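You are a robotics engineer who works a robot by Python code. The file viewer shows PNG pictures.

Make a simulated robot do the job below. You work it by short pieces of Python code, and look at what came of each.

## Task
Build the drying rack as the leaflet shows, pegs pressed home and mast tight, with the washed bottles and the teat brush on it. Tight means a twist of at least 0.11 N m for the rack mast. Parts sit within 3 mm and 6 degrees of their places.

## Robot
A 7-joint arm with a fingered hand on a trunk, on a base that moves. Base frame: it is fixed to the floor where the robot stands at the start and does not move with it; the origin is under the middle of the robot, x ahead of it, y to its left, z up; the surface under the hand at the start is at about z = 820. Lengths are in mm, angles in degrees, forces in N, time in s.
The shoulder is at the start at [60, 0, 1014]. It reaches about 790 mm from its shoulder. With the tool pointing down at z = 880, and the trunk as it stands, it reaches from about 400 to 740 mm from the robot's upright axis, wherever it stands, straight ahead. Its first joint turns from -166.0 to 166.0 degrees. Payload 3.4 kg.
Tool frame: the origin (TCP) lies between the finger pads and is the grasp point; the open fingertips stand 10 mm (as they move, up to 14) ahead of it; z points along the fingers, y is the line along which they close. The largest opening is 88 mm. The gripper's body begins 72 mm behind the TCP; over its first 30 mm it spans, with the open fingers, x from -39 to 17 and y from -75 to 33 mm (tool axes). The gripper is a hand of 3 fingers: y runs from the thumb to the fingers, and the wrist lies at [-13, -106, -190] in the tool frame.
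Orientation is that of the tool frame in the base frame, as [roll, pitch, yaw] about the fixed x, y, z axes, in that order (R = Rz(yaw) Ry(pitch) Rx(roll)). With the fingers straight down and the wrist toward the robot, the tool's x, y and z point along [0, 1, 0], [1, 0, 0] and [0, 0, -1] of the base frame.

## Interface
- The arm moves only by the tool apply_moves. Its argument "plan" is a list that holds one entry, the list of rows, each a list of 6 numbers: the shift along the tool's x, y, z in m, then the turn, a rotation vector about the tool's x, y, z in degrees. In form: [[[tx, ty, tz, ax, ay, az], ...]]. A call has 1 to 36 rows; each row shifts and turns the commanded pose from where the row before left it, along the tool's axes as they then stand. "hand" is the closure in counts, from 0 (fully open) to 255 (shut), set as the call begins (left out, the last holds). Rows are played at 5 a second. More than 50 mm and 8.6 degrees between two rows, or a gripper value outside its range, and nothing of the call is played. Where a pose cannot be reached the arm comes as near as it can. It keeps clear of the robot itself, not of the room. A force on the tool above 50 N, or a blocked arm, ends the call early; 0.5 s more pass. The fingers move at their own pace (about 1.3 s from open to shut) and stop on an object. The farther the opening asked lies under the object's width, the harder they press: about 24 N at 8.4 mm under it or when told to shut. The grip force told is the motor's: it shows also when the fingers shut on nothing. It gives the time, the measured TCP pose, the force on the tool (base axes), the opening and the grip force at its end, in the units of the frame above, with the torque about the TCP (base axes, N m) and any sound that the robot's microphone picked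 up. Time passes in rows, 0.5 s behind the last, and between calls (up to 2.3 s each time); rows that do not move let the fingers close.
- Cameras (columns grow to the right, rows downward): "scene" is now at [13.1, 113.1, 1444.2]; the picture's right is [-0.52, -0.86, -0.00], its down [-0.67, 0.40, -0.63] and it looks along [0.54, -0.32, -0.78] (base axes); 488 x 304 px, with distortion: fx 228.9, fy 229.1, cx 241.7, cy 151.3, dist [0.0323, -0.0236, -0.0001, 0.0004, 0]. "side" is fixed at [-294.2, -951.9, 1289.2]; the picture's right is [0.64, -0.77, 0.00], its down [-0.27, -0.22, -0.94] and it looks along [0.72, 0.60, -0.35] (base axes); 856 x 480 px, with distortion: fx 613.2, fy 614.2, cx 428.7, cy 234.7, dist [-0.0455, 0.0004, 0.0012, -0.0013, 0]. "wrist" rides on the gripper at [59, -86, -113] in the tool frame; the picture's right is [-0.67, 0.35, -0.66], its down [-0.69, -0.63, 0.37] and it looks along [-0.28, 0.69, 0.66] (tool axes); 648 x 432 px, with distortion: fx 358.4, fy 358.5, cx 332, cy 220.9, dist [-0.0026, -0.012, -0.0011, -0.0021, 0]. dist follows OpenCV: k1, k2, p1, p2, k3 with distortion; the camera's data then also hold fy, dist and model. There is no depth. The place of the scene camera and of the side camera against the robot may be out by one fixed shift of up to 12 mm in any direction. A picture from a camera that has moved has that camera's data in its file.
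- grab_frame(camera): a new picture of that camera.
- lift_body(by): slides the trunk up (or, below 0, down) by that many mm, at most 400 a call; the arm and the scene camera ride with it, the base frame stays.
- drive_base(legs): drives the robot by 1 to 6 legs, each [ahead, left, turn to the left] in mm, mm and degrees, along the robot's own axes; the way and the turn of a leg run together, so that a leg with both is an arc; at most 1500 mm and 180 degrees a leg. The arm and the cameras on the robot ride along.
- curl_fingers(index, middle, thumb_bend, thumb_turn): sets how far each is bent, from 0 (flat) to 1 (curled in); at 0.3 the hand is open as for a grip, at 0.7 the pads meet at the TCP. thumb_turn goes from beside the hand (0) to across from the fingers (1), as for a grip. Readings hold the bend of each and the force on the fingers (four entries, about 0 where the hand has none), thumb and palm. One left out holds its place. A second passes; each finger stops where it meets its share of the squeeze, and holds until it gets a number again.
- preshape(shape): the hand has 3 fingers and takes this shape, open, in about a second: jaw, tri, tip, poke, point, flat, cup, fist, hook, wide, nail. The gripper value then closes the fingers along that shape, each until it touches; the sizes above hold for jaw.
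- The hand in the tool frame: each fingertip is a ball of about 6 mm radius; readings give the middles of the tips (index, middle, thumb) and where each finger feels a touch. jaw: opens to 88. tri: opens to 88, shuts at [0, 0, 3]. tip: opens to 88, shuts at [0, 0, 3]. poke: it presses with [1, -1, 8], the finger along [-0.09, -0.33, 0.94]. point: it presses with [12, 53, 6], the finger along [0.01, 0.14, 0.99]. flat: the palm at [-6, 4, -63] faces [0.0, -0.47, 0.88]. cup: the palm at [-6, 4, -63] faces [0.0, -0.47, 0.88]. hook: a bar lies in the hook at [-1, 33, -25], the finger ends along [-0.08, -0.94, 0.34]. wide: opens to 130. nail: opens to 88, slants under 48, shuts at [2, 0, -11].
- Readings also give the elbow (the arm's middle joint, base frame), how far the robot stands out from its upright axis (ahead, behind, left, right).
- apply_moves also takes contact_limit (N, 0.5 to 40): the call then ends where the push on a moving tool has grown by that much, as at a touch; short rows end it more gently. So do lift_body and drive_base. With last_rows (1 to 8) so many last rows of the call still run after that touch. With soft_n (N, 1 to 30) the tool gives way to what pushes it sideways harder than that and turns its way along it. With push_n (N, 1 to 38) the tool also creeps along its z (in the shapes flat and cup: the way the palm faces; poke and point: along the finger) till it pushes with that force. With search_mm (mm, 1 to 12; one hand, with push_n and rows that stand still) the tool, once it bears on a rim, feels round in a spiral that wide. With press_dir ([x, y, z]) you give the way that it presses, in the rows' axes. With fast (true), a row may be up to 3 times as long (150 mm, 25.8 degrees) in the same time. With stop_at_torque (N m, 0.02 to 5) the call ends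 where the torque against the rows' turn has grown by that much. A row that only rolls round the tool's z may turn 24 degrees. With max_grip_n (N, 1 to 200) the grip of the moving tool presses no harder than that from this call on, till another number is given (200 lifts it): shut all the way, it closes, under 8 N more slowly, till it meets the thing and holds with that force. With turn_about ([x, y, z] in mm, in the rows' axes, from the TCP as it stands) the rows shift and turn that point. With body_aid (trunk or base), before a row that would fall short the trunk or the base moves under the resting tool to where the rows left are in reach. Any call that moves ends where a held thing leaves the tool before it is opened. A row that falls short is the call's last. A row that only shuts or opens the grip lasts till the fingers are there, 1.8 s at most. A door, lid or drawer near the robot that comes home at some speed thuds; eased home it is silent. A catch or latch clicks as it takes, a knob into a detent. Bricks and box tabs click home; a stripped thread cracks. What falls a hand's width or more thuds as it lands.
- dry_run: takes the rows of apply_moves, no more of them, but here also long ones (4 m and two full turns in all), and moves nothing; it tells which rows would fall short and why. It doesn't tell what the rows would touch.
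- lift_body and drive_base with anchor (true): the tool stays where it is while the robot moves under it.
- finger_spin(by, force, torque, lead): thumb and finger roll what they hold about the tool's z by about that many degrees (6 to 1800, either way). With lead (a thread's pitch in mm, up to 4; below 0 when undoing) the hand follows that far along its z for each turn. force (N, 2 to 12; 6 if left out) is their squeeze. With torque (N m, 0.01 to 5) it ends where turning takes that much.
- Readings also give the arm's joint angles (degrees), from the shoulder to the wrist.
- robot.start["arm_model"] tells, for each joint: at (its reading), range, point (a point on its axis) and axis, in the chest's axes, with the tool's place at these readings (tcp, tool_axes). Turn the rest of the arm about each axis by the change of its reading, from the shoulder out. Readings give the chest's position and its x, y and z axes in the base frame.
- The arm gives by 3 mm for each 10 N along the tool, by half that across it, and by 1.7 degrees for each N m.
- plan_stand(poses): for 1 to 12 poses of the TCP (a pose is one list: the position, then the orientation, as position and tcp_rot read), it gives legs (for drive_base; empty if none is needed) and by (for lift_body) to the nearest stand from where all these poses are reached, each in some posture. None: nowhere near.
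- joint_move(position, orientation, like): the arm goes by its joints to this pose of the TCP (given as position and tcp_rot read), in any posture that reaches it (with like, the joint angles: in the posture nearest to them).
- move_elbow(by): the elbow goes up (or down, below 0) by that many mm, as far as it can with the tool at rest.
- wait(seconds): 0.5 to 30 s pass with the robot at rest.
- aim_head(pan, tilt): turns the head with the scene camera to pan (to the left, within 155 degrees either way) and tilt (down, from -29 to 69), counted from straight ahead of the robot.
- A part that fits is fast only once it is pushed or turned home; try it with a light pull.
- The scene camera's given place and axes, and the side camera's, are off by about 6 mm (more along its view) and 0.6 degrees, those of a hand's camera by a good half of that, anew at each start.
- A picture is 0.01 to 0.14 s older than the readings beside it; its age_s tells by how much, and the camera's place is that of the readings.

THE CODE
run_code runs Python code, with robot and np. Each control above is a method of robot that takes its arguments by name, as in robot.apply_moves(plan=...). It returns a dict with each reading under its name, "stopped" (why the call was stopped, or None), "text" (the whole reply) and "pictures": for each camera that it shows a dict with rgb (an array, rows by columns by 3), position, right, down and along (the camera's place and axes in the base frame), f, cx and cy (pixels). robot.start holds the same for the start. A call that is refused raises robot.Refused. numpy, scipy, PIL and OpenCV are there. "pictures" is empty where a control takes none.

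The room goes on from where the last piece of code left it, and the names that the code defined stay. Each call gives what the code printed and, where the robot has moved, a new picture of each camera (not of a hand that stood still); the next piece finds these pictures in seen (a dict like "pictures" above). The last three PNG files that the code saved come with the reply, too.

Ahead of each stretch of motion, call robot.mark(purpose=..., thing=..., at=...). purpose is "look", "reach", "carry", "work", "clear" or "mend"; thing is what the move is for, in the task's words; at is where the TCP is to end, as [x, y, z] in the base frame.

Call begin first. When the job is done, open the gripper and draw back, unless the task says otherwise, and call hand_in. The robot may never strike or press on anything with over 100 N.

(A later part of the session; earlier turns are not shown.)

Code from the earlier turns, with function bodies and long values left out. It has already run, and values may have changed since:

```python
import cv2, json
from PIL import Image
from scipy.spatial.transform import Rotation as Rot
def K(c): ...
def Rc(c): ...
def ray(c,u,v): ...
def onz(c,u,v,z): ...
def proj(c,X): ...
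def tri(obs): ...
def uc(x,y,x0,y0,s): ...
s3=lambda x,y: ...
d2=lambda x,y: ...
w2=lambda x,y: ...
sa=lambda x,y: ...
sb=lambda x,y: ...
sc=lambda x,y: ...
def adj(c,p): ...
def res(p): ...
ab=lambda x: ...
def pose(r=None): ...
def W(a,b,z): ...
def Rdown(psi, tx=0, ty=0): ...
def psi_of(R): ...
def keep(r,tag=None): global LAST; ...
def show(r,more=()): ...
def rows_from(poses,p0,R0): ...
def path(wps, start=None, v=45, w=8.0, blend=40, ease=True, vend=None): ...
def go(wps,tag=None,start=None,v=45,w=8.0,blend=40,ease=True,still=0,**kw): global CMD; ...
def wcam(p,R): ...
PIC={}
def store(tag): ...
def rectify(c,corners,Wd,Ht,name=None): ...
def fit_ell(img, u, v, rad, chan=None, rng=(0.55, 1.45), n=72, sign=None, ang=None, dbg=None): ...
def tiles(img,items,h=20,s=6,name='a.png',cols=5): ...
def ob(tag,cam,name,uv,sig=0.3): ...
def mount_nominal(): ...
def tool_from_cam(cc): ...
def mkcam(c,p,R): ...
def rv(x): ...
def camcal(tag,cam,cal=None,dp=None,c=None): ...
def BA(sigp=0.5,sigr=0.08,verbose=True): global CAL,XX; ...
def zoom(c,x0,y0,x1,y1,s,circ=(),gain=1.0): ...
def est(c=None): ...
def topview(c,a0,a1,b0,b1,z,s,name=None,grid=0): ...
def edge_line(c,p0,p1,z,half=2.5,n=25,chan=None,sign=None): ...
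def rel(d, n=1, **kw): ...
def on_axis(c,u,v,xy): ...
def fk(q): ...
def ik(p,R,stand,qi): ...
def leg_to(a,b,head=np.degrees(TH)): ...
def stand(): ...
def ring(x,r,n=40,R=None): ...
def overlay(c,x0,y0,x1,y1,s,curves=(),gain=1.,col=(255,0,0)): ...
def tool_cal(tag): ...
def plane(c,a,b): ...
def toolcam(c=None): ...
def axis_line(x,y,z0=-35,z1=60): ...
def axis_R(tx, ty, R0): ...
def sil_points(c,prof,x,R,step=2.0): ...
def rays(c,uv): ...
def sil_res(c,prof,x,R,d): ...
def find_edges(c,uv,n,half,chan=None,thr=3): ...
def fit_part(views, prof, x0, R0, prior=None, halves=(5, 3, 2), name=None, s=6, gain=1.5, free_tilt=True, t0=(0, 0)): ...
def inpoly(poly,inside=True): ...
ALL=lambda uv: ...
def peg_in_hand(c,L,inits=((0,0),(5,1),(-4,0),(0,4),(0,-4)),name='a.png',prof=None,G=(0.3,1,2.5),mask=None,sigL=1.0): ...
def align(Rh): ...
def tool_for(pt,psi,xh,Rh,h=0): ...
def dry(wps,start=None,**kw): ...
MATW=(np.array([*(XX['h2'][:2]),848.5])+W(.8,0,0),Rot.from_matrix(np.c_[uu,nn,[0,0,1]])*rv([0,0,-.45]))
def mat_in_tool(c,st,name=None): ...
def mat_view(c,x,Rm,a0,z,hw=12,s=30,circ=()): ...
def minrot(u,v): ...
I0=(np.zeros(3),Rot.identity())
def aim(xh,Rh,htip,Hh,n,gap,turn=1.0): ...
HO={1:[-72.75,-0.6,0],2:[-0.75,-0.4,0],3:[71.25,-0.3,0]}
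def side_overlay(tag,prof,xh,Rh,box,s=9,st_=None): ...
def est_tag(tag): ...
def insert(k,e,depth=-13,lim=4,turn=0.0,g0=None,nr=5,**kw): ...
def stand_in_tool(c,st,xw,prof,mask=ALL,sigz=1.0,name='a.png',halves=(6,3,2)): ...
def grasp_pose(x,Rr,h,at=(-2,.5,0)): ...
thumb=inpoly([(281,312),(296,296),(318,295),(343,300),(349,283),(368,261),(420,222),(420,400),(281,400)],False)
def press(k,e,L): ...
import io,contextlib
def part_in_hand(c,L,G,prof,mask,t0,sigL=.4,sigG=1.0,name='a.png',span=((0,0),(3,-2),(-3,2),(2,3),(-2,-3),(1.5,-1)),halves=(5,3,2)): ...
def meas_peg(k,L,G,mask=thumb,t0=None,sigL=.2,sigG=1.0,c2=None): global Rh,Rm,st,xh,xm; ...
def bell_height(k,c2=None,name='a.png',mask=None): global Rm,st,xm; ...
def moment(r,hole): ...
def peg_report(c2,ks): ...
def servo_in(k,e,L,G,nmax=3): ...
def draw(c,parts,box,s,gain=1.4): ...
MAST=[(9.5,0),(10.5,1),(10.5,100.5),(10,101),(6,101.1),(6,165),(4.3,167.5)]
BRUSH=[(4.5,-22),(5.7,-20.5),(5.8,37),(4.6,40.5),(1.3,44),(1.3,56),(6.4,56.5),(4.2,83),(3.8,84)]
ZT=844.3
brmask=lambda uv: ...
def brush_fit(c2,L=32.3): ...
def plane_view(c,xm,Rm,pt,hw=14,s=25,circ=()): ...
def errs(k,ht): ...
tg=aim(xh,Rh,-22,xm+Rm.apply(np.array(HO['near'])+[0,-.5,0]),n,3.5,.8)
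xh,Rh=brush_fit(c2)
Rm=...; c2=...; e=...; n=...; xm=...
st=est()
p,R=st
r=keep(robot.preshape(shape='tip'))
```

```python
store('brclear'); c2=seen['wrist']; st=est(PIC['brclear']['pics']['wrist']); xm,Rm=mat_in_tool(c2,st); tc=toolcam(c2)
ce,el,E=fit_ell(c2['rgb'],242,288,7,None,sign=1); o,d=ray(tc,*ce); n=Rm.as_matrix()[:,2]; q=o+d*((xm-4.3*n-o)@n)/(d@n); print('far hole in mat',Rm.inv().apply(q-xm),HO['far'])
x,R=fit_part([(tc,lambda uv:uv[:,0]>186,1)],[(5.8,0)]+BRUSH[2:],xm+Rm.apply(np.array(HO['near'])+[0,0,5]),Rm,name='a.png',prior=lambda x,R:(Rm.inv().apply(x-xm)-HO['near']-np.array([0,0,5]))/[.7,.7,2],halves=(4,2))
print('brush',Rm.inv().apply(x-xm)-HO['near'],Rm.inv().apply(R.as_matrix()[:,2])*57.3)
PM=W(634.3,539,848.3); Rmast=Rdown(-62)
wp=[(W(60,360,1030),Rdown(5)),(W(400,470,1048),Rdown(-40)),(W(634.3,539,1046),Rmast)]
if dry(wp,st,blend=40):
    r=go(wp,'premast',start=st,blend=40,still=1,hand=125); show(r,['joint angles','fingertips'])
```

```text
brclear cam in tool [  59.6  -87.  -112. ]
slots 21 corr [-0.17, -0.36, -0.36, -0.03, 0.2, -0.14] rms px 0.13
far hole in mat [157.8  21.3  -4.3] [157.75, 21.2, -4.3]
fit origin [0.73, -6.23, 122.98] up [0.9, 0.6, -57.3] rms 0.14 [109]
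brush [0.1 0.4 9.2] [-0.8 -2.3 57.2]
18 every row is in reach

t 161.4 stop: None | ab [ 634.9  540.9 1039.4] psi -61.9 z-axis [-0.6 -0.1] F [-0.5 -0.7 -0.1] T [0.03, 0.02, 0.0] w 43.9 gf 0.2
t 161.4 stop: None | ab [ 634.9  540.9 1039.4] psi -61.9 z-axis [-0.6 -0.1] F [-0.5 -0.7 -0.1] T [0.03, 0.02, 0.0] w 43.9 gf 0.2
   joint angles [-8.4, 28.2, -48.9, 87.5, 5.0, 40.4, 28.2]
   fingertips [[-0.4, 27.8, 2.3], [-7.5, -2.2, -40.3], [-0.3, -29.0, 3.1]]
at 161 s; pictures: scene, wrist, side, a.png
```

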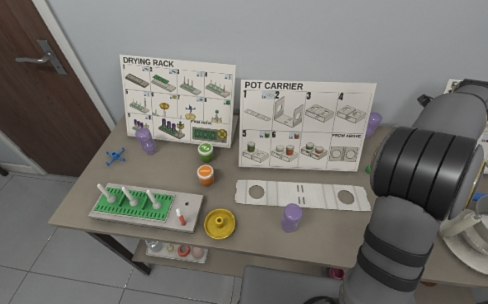

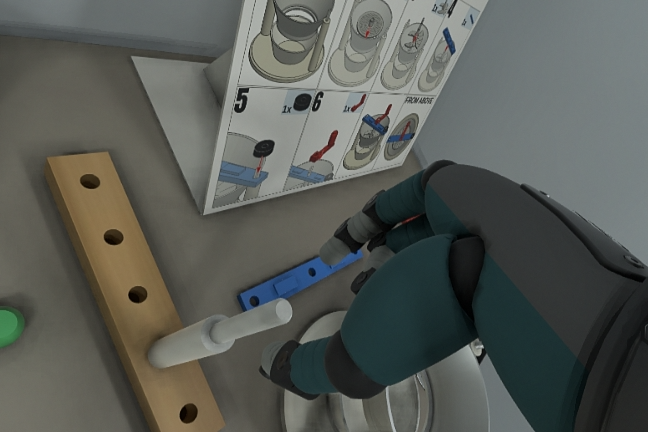

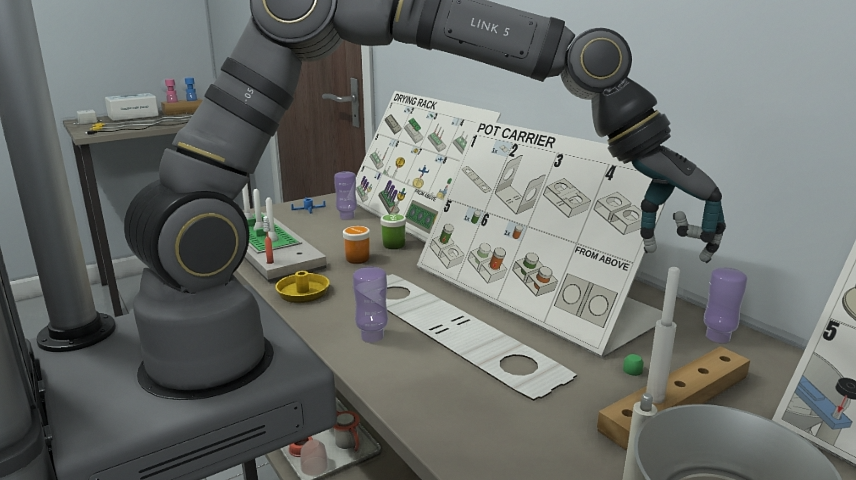

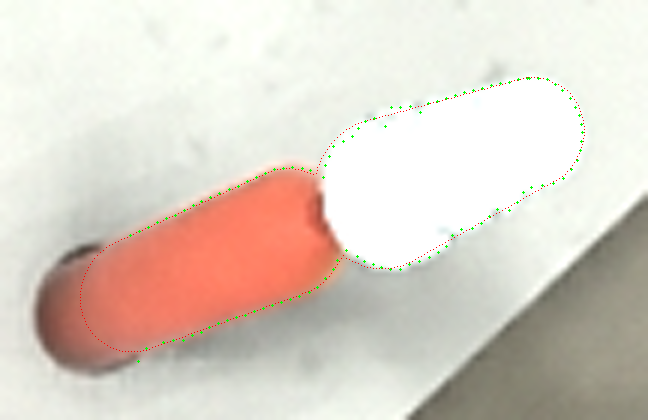

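```python
store('premast'); c2=seen['wrist']; st=est(PIC['premast']['pics']['wrist'])
x,Rr=stand_in_tool(c2,st,PM,MAST,name='b.png',sigz=1,halves=(6,3,2))
tg=grasp_pose(x,st[1].inv(),167.5-15,at=(0,0,0)); print(tg[0],np.degrees(tg[1].as_rotvec()))
r=go([(tg[0]*[1,1,.3],tg[1]),tg],'mastdown',start=I0,v=14,blend=4,still=1)
c2=robot.grab_frame(camera='wrist')['pictures']['wrist']; st=est(c2)
openmask3=inpoly([(258,345),(300,335),(343,305),(350,283),(368,261),(420,222),(420,400),(258,400)],False)
x,Rr=stand_in_tool(c2,st,PM,MAST,mask=openmask3,sigz=1,halves=(5,3,2)); print('at grip',x+Rr.apply([0,0,x[2]-2.5]))
```

```text
premast cam in tool [  58.3  -87.3 -112.7]
fit origin [-1.1, -0.47, 187.71] up [0.3, -0.9, -57.3] rms 0.14 [207]
in tool [ -1.1  -0.5 187.7] world [633.  539.  851.5] shift [-1.3  0.   3.2]
[-0.5 -2.  35.2] [-0.6 -0.2 -0. ]
t 162.8 stop: None | ab [ 633.5  539.9 1005.1] psi -61.9 z-axis [ 0.3 -0.2] F [-0.4  0.4 -0.1] T [0.03, -0.04, 0.0] w 43.9 gf 0.0
fit origin [1.71, -0.28, 154.4] up [-0.3, -0.2, -57.3] rms 0.17 [259]
in tool [  1.7  -0.3 154.4] world [632.7 540.5 850.2] shift [-1.6  1.5  1.9]
at grip [ 0.9 -0.8  2.5]
at 163 s; pictures: scene, wrist, side, b.png, a.png
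```

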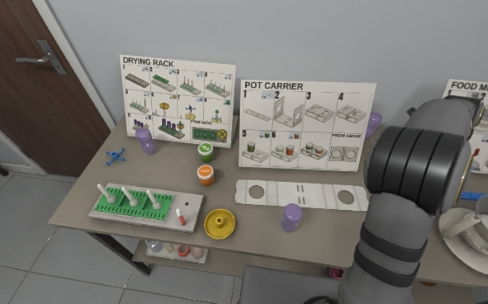

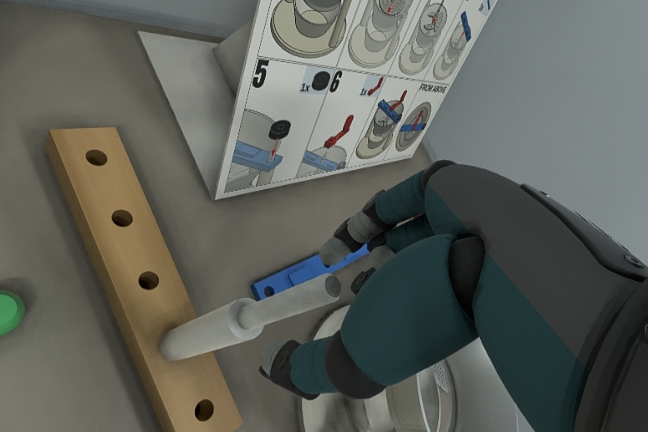

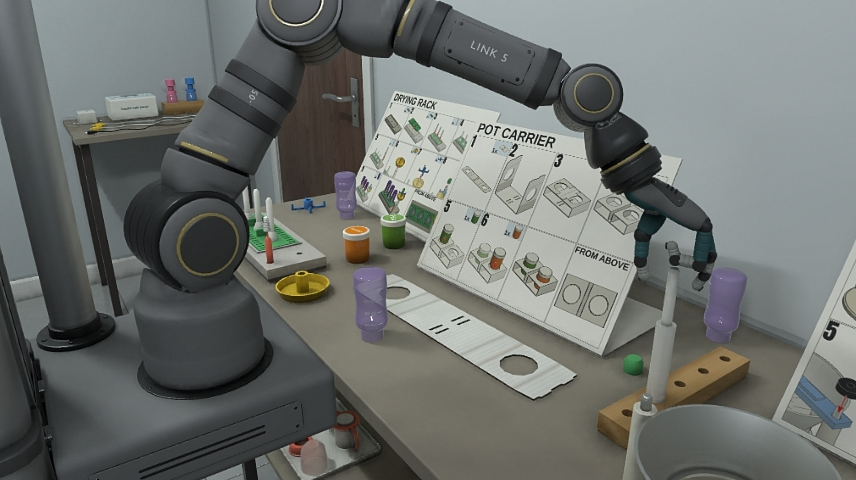

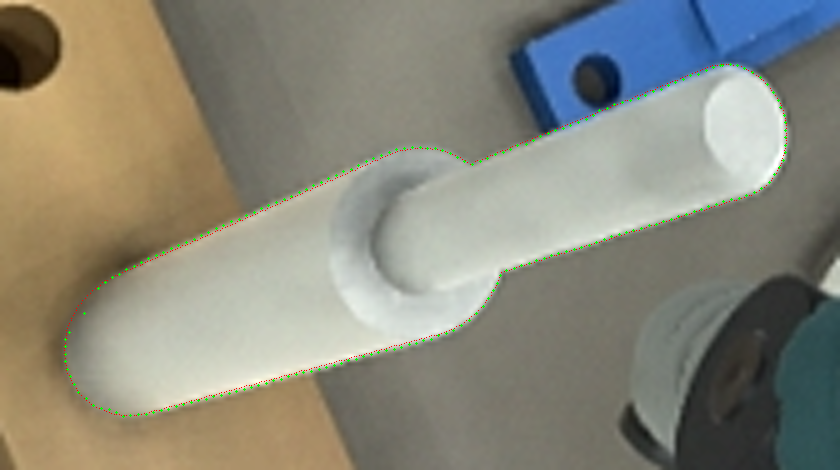

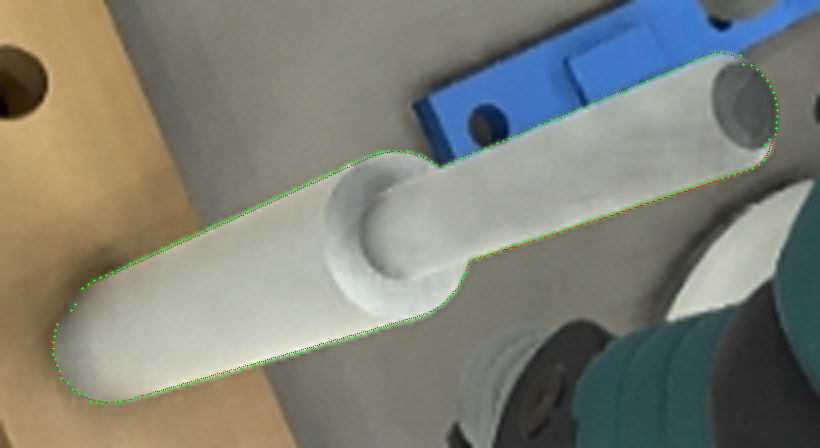

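```python
store('mastdown')
MAST=[(9.6,0),(10.6,1),(10.6,101.7),(10.1,102.2),(6.07,102.3),(6.07,167),(4.35,169.5)]
r=keep(robot.apply_moves(plan=[[[0.0003,0,0.002,0,0,0],[0,0,0.001,0,0,0]]+[[0]*6]*5],hand=255,max_grip_n=8)); show(r,['finger forces','fingertips'])
for _ in range(3):
    if r['finger forces'][4]>4: break
    r=keep(robot.wait(seconds=0.5)); show(r,['finger forces','fingertips'])
if r['finger forces'][0]>3 and r['finger forces'][4]>3:
    robot.mark(purpose='carry',thing='rack mast',at=[float(v) for v in W(-44,376,1012)])
    r=rel((0,0,36),5,contact_limit=6,more=['finger forces','fingertips'])
```

```text
mastdown cam in tool [  59.8  -87.7 -112.1]
t 164.7 stop: None | ab [ 631.5  540.2 1002.3] psi -61.9 z-axis [ 0.3 -0.2] F [ 0.9 -0.2 -0.2] T [0.0, -0.01, 0.0] w 7.0 gf 8.3
   finger forces [1.8, 0.0, 0.0, 0.1, 1.7, 0.0]
   fingertips [[-0.3, 11.1, 3.6], [-7.5, -2.2, -40.3], [0.1, -11.0, 3.0]]
   > touch: [[-0.8, 6.5, 3.7], -, [-1.0, -4.5, 2.7]]
t 165.2 stop: None | ab [ 631.5  540.2 1001.9] psi -61.9 z-axis [ 0.3 -0.2] F [-0.1 -0.2 -0.4] T [0.01, -0.01, -0.02] w 9.7 gf 8.5
   finger forces [7.5, 0.0, 0.1, 0.1, 7.2, 0.0]
   fingertips [[1.2, 9.9, 2.6], [-6.8, -2.6, -43.6], [-0.6, -9.2, 1.8]]
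   > touch: [[-0.2, 6.8, 2.7], -, [-0.8, -4.8, 1.9]]
t 167.1 stop: None | ab [ 632.1  539.5 1037.7] psi -61.9 z-axis [ 0.3 -0.2] F [ 0.6 -0.3 -0.6] T [-0.03, 0.0, 0.01] w 8.9 gf 8.2
   finger forces [6.8, 0.0, 0.0, 0.1, 6.6, 0.0]
   fingertips [[1.2, 9.9, 2.6], [-6.9, -2.6, -48.6], [-0.6, -9.2, 1.8]]
   > touch: [[1.8, 7.1, 1.7], -, [-1.2, -5.3, 2.4]]
at 167 s; pictures: scene, wrist, side
```

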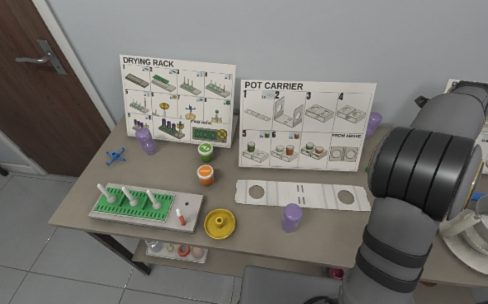

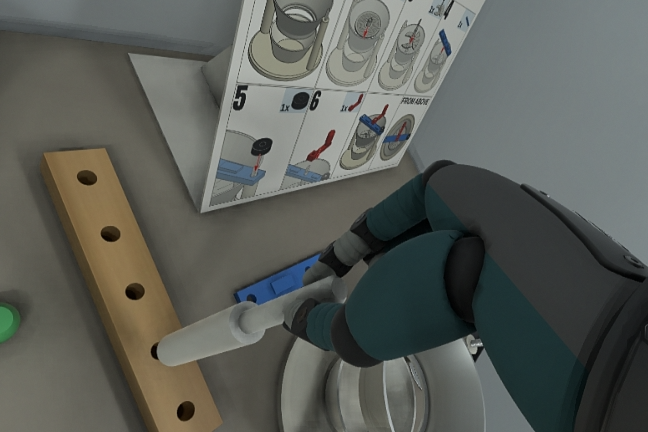

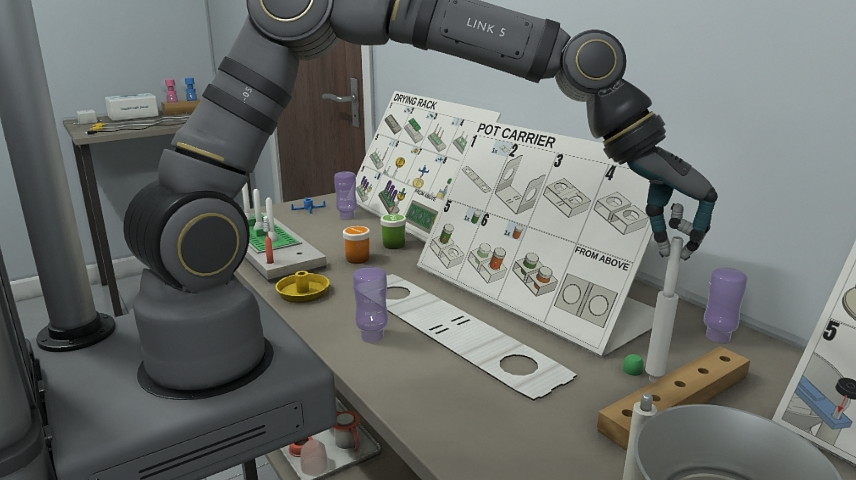

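```python
store('mastup'); c2=seen['wrist']; st=est(PIC['mastup']['pics']['wrist']); p,R=st
mmask=lambda uv:thumb(uv)&(uv[:,0]<335)
xh,Rh=part_in_hand(c2,154.8,(0,0.8,2.5),MAST,mmask,(0,0),sigL=.5,sigG=.7,span=((0,0),(1,1),(-1,-1),(1,-1)))
Image.fromarray(draw(camcal('mastup','side'),[([(4,-12),(5,-11),(5,-.01)]+MAST,p+R.apply(xh),R*Rh)],(620,215,720,415),6,1.2)).save('b.png')
Image.fromarray(zoom(seen['side'],635,355,680,410,18,gain=1.3)).save('c.png')
```

```text
mastup cam in tool [  58.9  -87.4 -113.6]
fit origin [1.63, -4.36, 153.28] up [-0.8, 0.8, -57.3] rms 0.15 [215]
at grip [-0.4 -2.2  2.5] tip [  1.6  -4.4 153.3]
at 167 s; pictures: a.png, b.png, c.png
```

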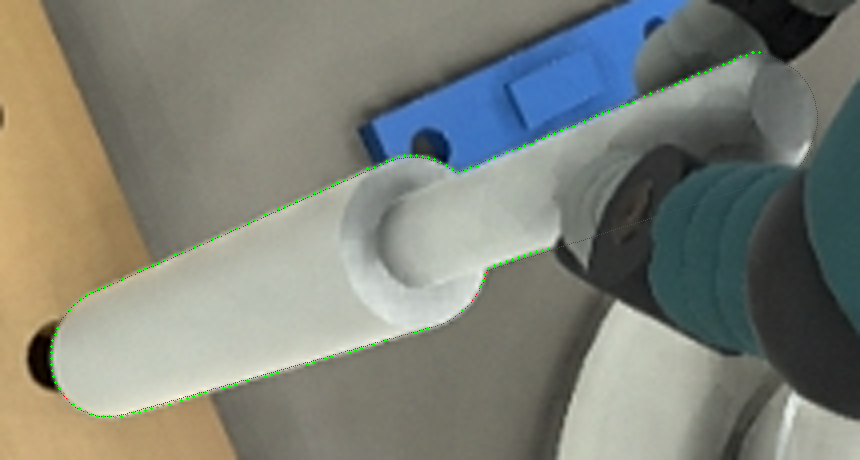

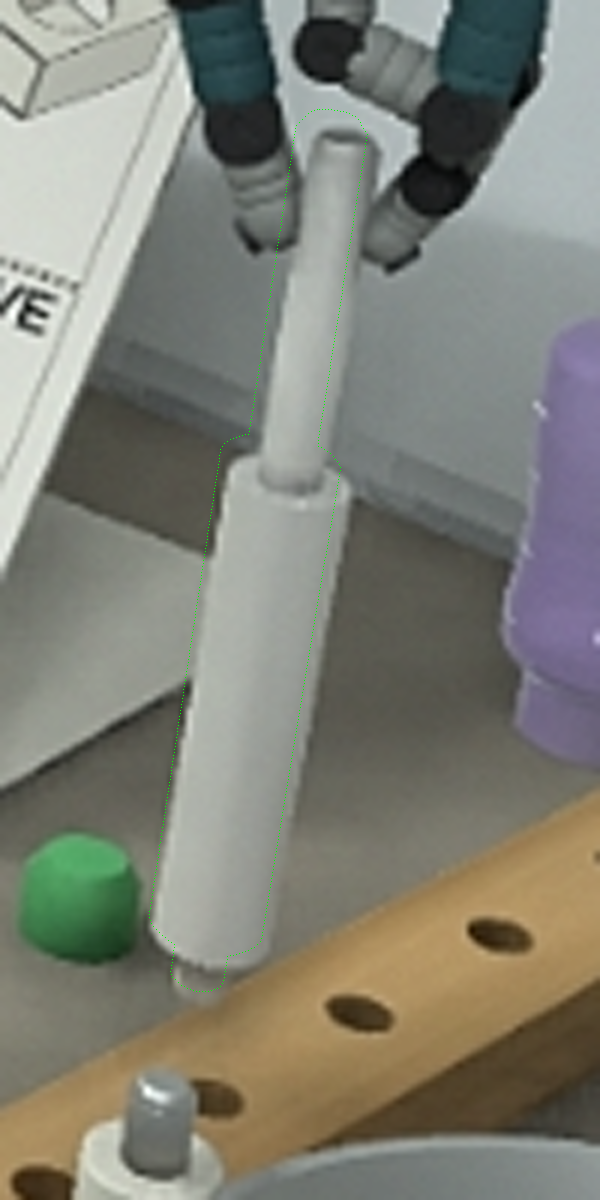

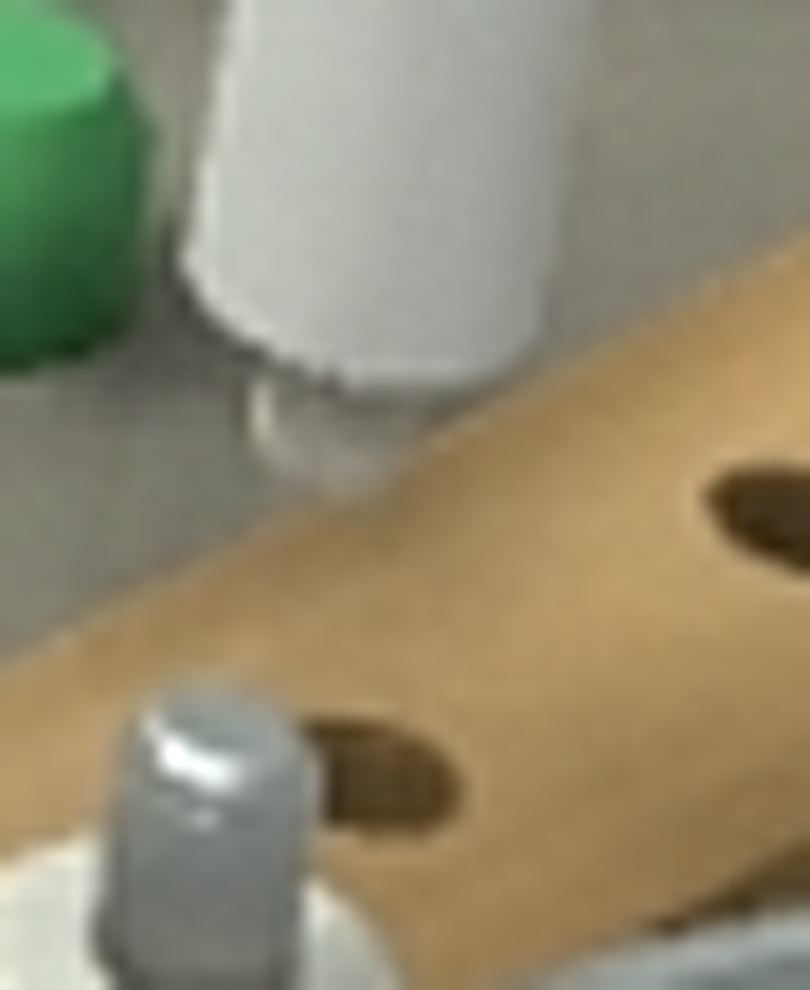

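```python
MAST=[(9.7,0),(10.7,1),(10.7,100.3),(10.2,100.8),(6.15,100.9),(6.15,165),(4.4,167.3)]
mmask=lambda uv:thumb(uv)&((uv[:,0]<335)|(uv[:,1]<290))
def mast_fit(c2,L=155.2,t0=(1.5,-.7),name='a.png',G=(0.2,0.6,2.5),sigL=.25):
    return part_in_hand(c2,L,G,MAST,mmask,t0,sigL=sigL,sigG=.4,span=((0,0),(1,1),(-1,-1),(1,-1),(-1,1)),name=name)
xh,Rh=mast_fit(c2,name='b.png')
HF=XX['hfar']
wp=[(W(600,525,1062),Rdown(-58)),(W(380,470,1085),Rdown(-35)),(W(60,400,1075),Rdown(8)),tool_for([HF[0],HF[1],ZT+40],20,xh,Rh,-12),tool_for([HF[0],HF[1],ZT+18],20,xh,Rh,-12)]
print([ab(w[0]) for w in wp])
if dry(wp,st,blend=50,v=32,w=6):
    r=go(wp,'masthover',start=st,blend=50,v=32,w=6,still=2); show(r,['joint angles','finger forces','fingertips'])
    c2=robot.grab_frame(camera='wrist')['pictures']['wrist']; st=est(c2); xm,Rm=mat_in_tool(c2,st)
    xh,Rh=mast_fit(c2); e=errs('far',-12)
```

```text
fit origin [1.24, -3.9, 155.06] up [-1.2, 1.6, -57.3] rms 0.19 [222]
at grip [-2.1  0.3  2.6] tip [  1.2  -3.9 155.1]
[array([ 600.,  525., 1062.]), array([ 380.,  470., 1085.]), array([  60.,  400., 1075.]), array([ -46. ,  375.5, 1051.4]), array([ -46. ,  375.5, 1029.4])]
25 every row is in reach

t 173.0 stop: None | ab [ -45.9  376.7 1029.7] psi 20.1 z-axis [0.8 2. ] F [-0.6 -0.4 -0.7] T [-0.02, 0.0, -0.04] w 7.6 gf 7.4
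   > touch: [[1.4, 7.3, 3.0], -, [0.3, -5.3, 2.5]]
t 173.0 stop: None | ab [ -45.9  376.7 1029.7] psi 20.1 z-axis [0.8 2. ] F [-0.6 -0.4 -0.7] T [-0.02, 0.0, -0.04] w 7.6 gf 7.4
   joint angles [-74.5, 12.1, -12.7, 102.3, -35.8, 42.3, 64.1]
   finger forces [6.7, 0.0, 0.0, 0.0, 6.3, 0.1]
   fingertips [[1.2, 9.9, 2.6], [-6.9, -2.6, -48.6], [0.9, -8.9, 1.6]]
   > touch: [[1.4, 7.3, 3.0], -, [0.3, -5.3, 2.5]]
slots 10 corr [-0.57, -0.97, 0.29, -0.02, 0.02, -0.2] rms px 0.14
fit origin [3.3, -2.99, 154.78] up [-2.0, 1.3, -57.2] rms 0.18 [215]
at grip [-2.   0.5  2.6] tip [  3.3  -3.  154.8]
tip [-3.   2.7 18.1] tilt [ 0.6 -0.  57.3]
at 173 s; pictures: scene, wrist, side, b.png, a.png
```

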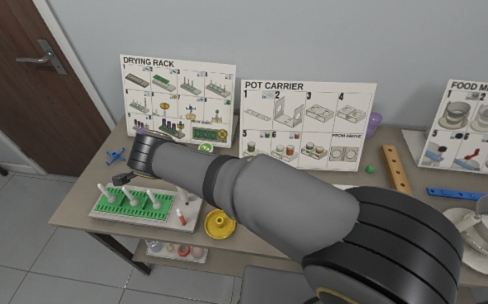

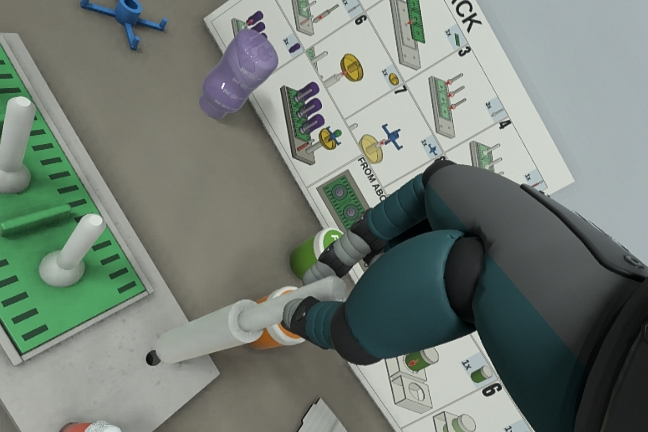

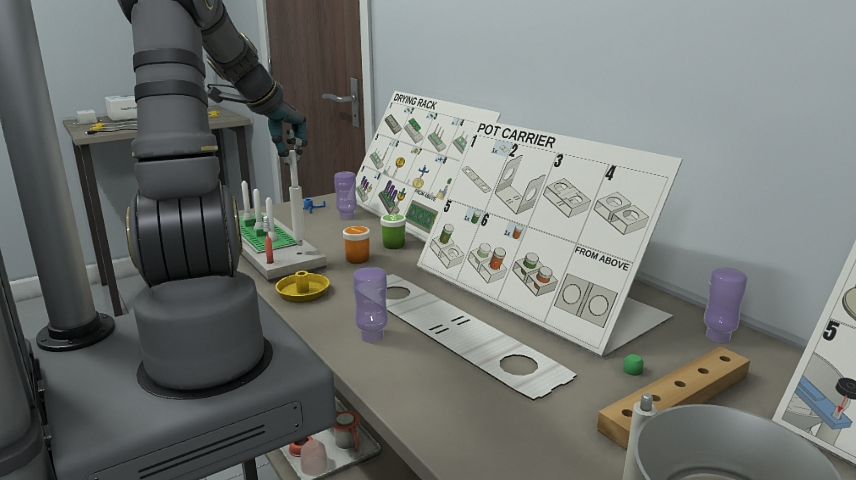

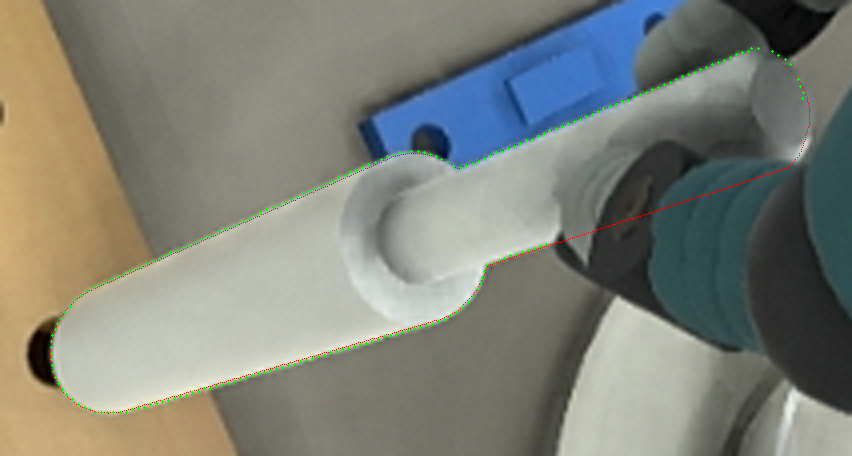

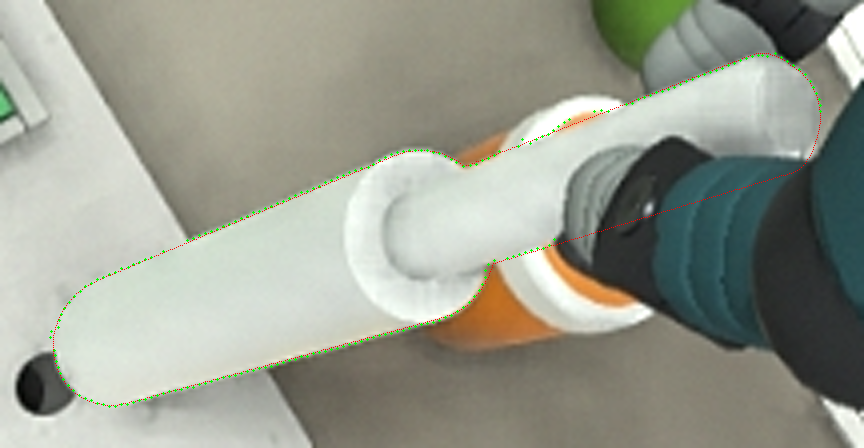

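```python
store('masthover'); p,R=st; tc=toolcam(c2)
Image.fromarray(plane_view(c2,xm,Rm,HO['far'],circ=[(0,0,5.5)])).save('b.png')
D=camcal('masthover','side'); MS=[(4,-12),(5,-11),(5,-.01)]+MAST
def side_mast(D,box=(275,195,325,270),s=14,name='c.png'):
    p,R=st; hw=p+R.apply(xm+Rm.apply(HO['far'])); print('hole world',ab(hw),proj(D,hw))
    im=draw(D,[(MS,p+R.apply(xh),R*Rh)],box,s,1.1); uv=(proj(D,ring(hw,5.5))-box[:2]+.5)*s; cv2.polylines(im,[uv.astype(np.int32)],True,(255,0,0),1); Image.fromarray(im).save(name)
side_mast(D)
```

```text
masthover cam in tool [  58.8  -86.8 -111.6]
hole world [-42.5 375.3 843.9] [[298.9 253.5]]
at 173 s; pictures: b.png, c.png
```

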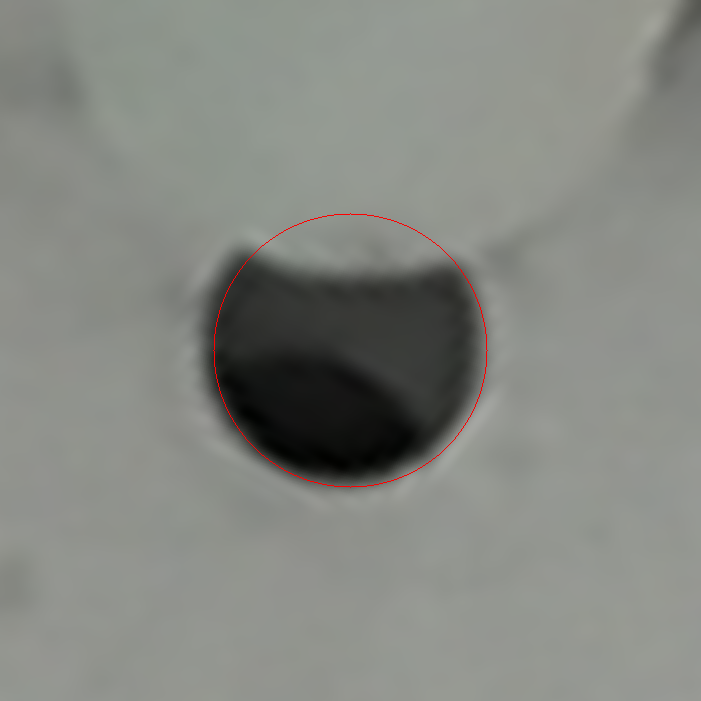

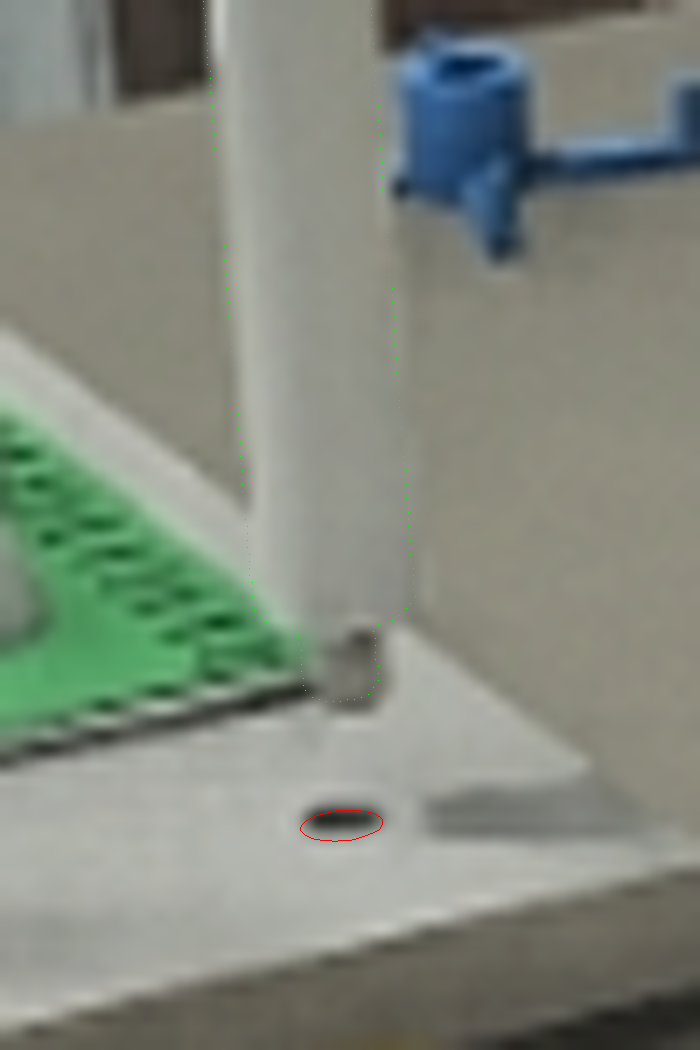

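```python
HO['far']=[157.6,21.4,-4.3]; LM=156.5; HTM=-13
xh,Rh=mast_fit(c2,L=LM,sigL=.1); e=errs('far',HTM)
n=Rm.as_matrix()[:,2]; tg=aim(xh,Rh,HTM,xm+Rm.apply(HO['far']),n,3.5,0)
r=go([tg],'mastaim',start=I0,v=5,w=3,still=1)
c2=robot.grab_frame(camera='wrist')['pictures']['wrist']; st=est(c2); xm,Rm=mat_in_tool(c2,st); xh,Rh=mast_fit(c2,L=LM,sigL=.1,t0=(1.3,-2)); e=errs('far',HTM)
MS=[(4,-13),(5,-12),(5,-.01)]+MAST
side_mast(camcal(None,'side',c=robot.grab_frame(camera='side')['pictures']['side']))
```

```text
fit origin [2.97, -2.56, 156.45] up [-2.1, 1.6, -57.2] rms 0.24 [214]
at grip [-2.8  1.7  2.7] tip [  3.   -2.6 156.4]
tip [-2.7  3.  15.4] tilt [ 0.7  0.2 57.3]
t 174.2 stop: None | ab [ -43.3  375.2 1019.5] psi 20.1 z-axis [0.8 2. ] F [-0.  -0.6 -0.7] T [-0.02, 0.0, 0.03] w 7.6 gf 7.8
   > touch: [[0.9, 6.5, 2.9], -, [0.2, -4.7, 3.3]]
slots 10 corr [-0.39, 0.37, -1.15, -0.01, -0.02, -0.27] rms px 0.13
fit origin [3.03, -2.49, 156.46] up [-2.0, 1.3, -57.2] rms 0.21 [218]
at grip [-2.5  1.   2.6] tip [  3.   -2.5 156.5]
tip [0.3 0.  4.9] tilt [ 0.7  0.  57.3]
hole world [-43.3 376.8 845.4] [[299.4 252.4]]
at 174 s; pictures: scene, wrist, side, a.png, c.png
```

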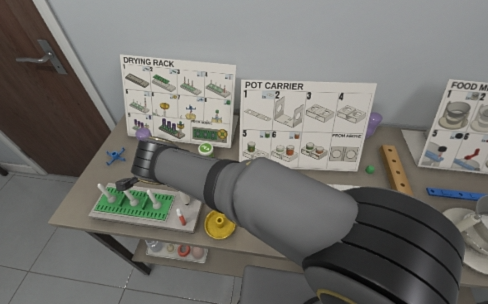

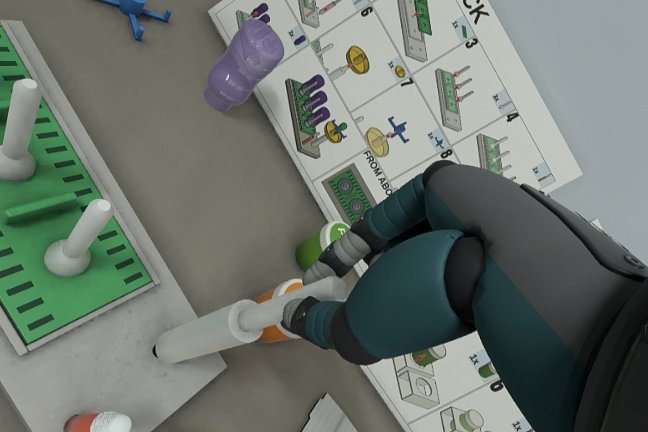

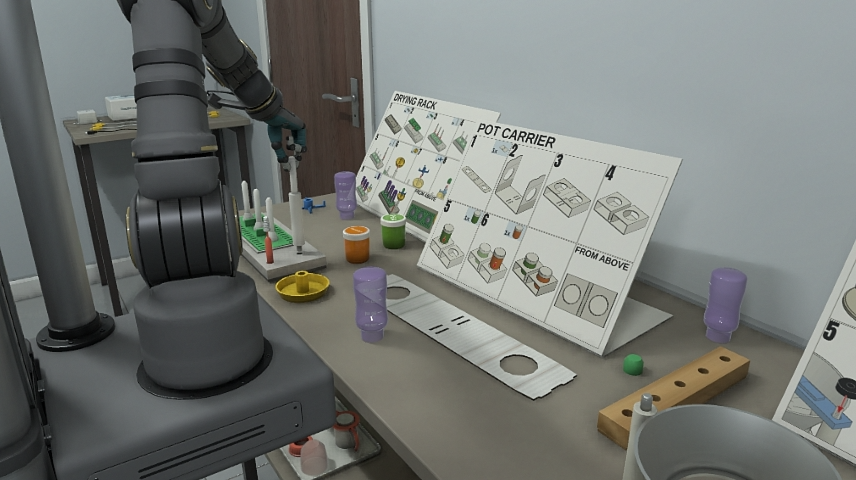

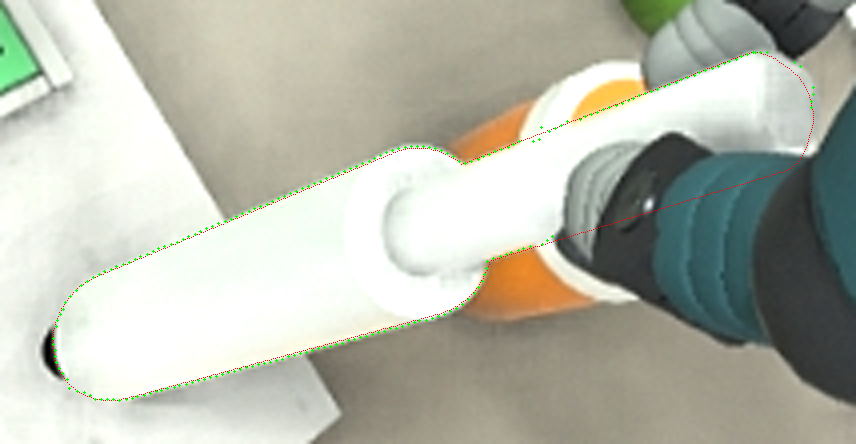

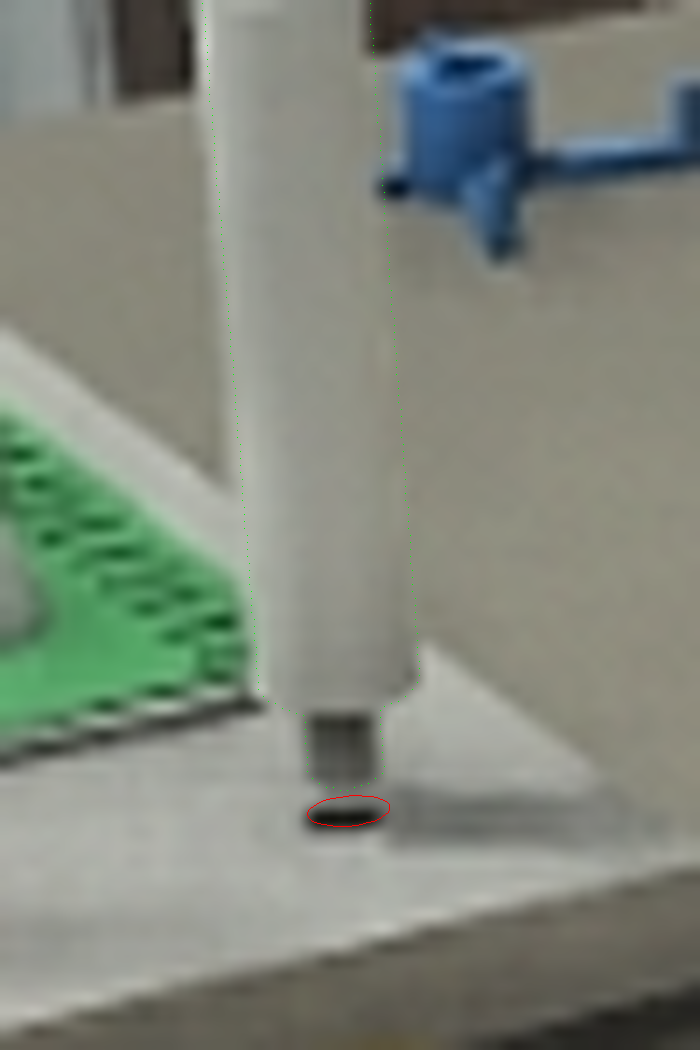

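```python
n=Rm.as_matrix()[:,2]; d=-Rm.apply([0.2,0.2,0])
r=keep(robot.apply_moves(plan=[rows_from([(d-n*(2.2*i),Rot.identity()) for i in range(1,9)],*I0)],contact_limit=2.5)); show(r,['finger forces','fingertips'])
c2=robot.grab_frame(camera='wrist')['pictures']['wrist']; st=est(c2); xm,Rm=mat_in_tool(c2,st); xh,Rh=mast_fit(c2,L=LM,sigL=.1,t0=(1.3,-2)); e=errs('far',HTM)
side_mast(camcal(None,'side',c=robot.grab_frame(camera='side')['pictures']['side']))
```

```text
t 175.9 stop: stopped in row 6: the force on the tool changed by as much as was asked; the commanded pose now lies on the row's line, as far along as the tool got | ab [ -44.9  373.1 1009.9] psi 20.0 z-axis [0.7 1.9] F [-1.9  1.1 -1.4] T [0.0, 0.01, 0.05] w 7.6 gf 8.4
   finger forces [8.1, 0.0, 0.0, 0.0, 6.1, 0.1]
   fingertips [[1.0, 10.6, 3.2], [-6.9, -2.6, -48.6], [0.9, -8.9, 1.6]]
   > touch: [[0.5, 6.9, 2.3], -, [-0.1, -4.1, 3.3]]
slots 10 corr [0.1, -0.9, -0.19, -0.03, 0.07, -0.18] rms px 0.11
fit origin [2.57, -2.7, 156.46] up [-1.6, 1.5, -57.3] rms 0.23 [214]
at grip [-1.9  1.4  2.6] tip [  2.6  -2.7 156.5]
tip [-0.3 -0.2 -4.6] tilt [ 0.3  0.1 57.3]
hole world [-43.3 375.3 844.2] [[298.7 253.2]]
at 176 s; pictures: scene, wrist, side, a.png, c.png
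```

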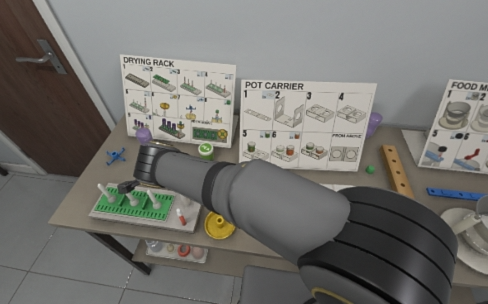

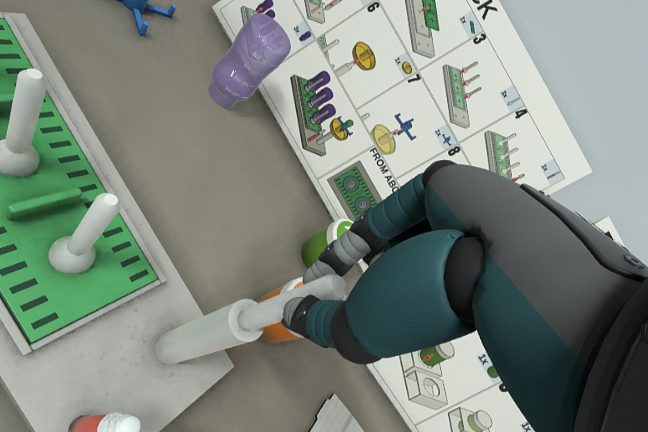

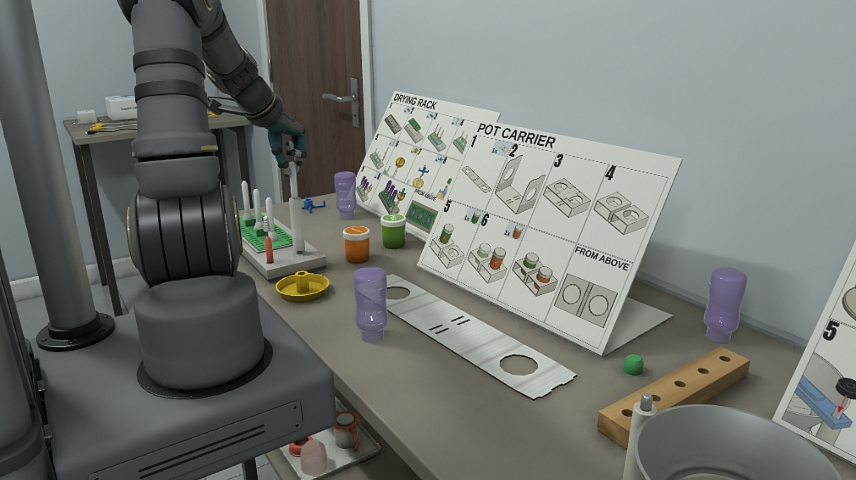

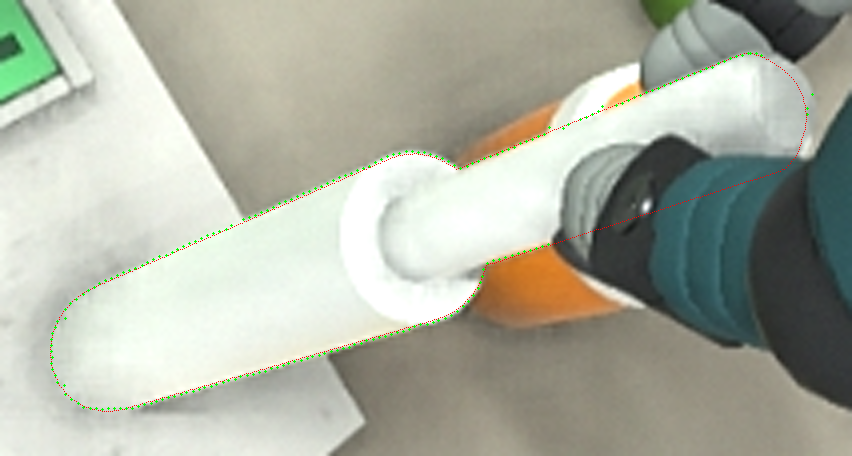

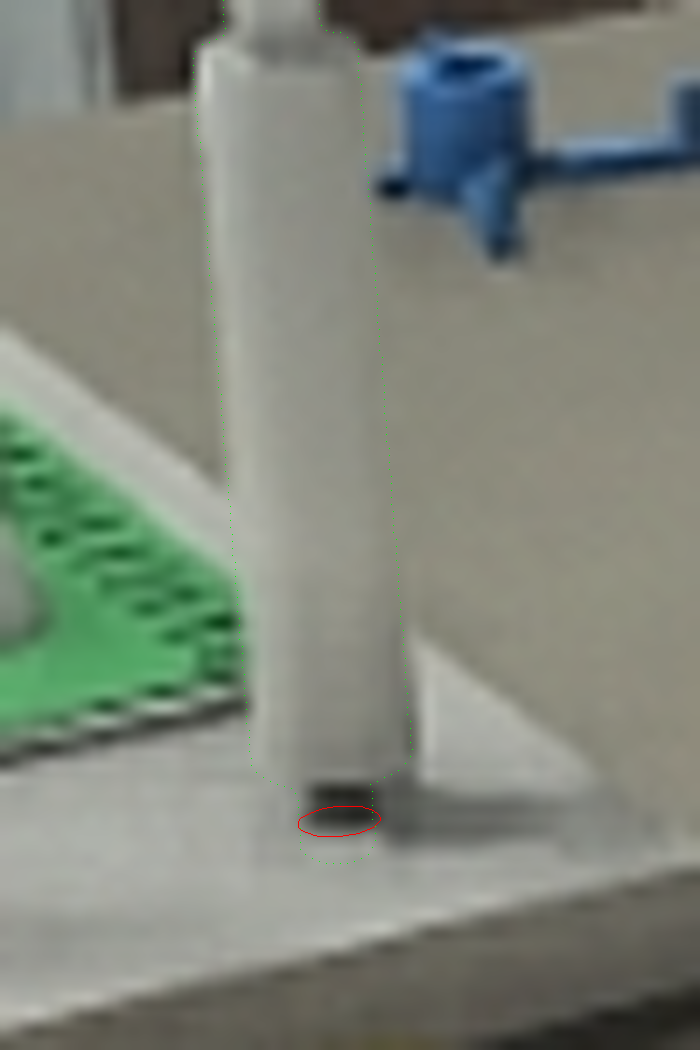

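```python
store('mastin')
robot.mark(purpose='work',thing='rack mast',at=[float(v) for v in W(-44,375,1001)])
r=keep(robot.finger_spin(by=720,force=8,torque=0.15,lead=2.5)); print(r['text'])
def mast_height(name='a.png',mask=None):
    global xm,Rm,st
    c2=robot.grab_frame(camera='wrist')['pictures']['wrist']; st=est(c2); xm,Rm=mat_in_tool(c2,st); tc=toolcam(c2); best=None
    mask=mask or (lambda uv:(uv[:,0]<275)&(uv[:,0]>185))
    for h in(0,3,6,9):
        with contextlib.redirect_stdout(io.StringIO()):
            x,R=fit_part([(tc,mask,1)],MAST,xm+Rm.apply(np.array(HO['far'])+[0,0,h]),Rm,halves=(4,2),prior=lambda x,R:np.r_[(Rm.inv().apply(x-xm)-HO['far'])[:2]/.1,Rm.inv().apply(R.as_matrix()[:,2])[:2]*57.3/.1])
        print(Rm.inv().apply(x-xm)-HO['far'],end=' ')
    print()
    g=robot.grab_frame(camera='side')['pictures']['side']; Image.fromarray(np.hstack([zoom(PIC['mastin']['pics']['side'],280,140,320,265,8),zoom(g,280,140,320,265,8)])).save('c.png')
mast_height()
```

```text
mastin cam in tool [  57.9  -86.8 -111.9]
t: 212.0
position: [372.7, -63.1, 1005.3]
tcp_rot: [178.4, 1.4, 93.8]
contact_force: [0.9, -0.4, 0.1]
torque: [0.02, -0.03, 0.0]
grip_width: 16.3
grasp_force: 0.1
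shape: tip
bend: [0.62, 0.95, 0.66, 1.0]
finger forces: [0.0, 0.0, 0.0, 0.1, 0.0, 0.1]
fingertips: [[3.7, 13.9, 3.1], [-7.8, -2.7, -43.3], [-2.4, -12.3, 3.5]]
joint angles: [-75.1, 13.1, -13.1, 105.8, -38.7, 38.9, 68.4]
elbow: [58.7, -288.0, 1311.4]
trunk travel left (down, up): [-538.0, 52.0]
robot x, y, heading: [-52.4, -342.0, -16.2]
stands out: [368.0, 262.0, 427.0, 270.0]
chest position: [-53.6, -340.2, 1065.6]
chest axes: [[0.9604, -0.2785, 0.0006], [0.2785, 0.9604, -0.0011], [-0.0003, 0.0013, 1.0]]
head pan, tilt: [8.0, 50.0]
fingers rolled: 732.0
strokes: 18
slots 10 corr [-0.72, 0.16, -0.76, -0.01, -0.0, -0.13] rms px 0.12
[ 0.  -0.   0.3] [ 0.  -0.   0.3] [ 0.  -0.   0.3] [ 0.  -0.   1.6]
at 212 s; pictures: scene, wrist, side, c.png
```

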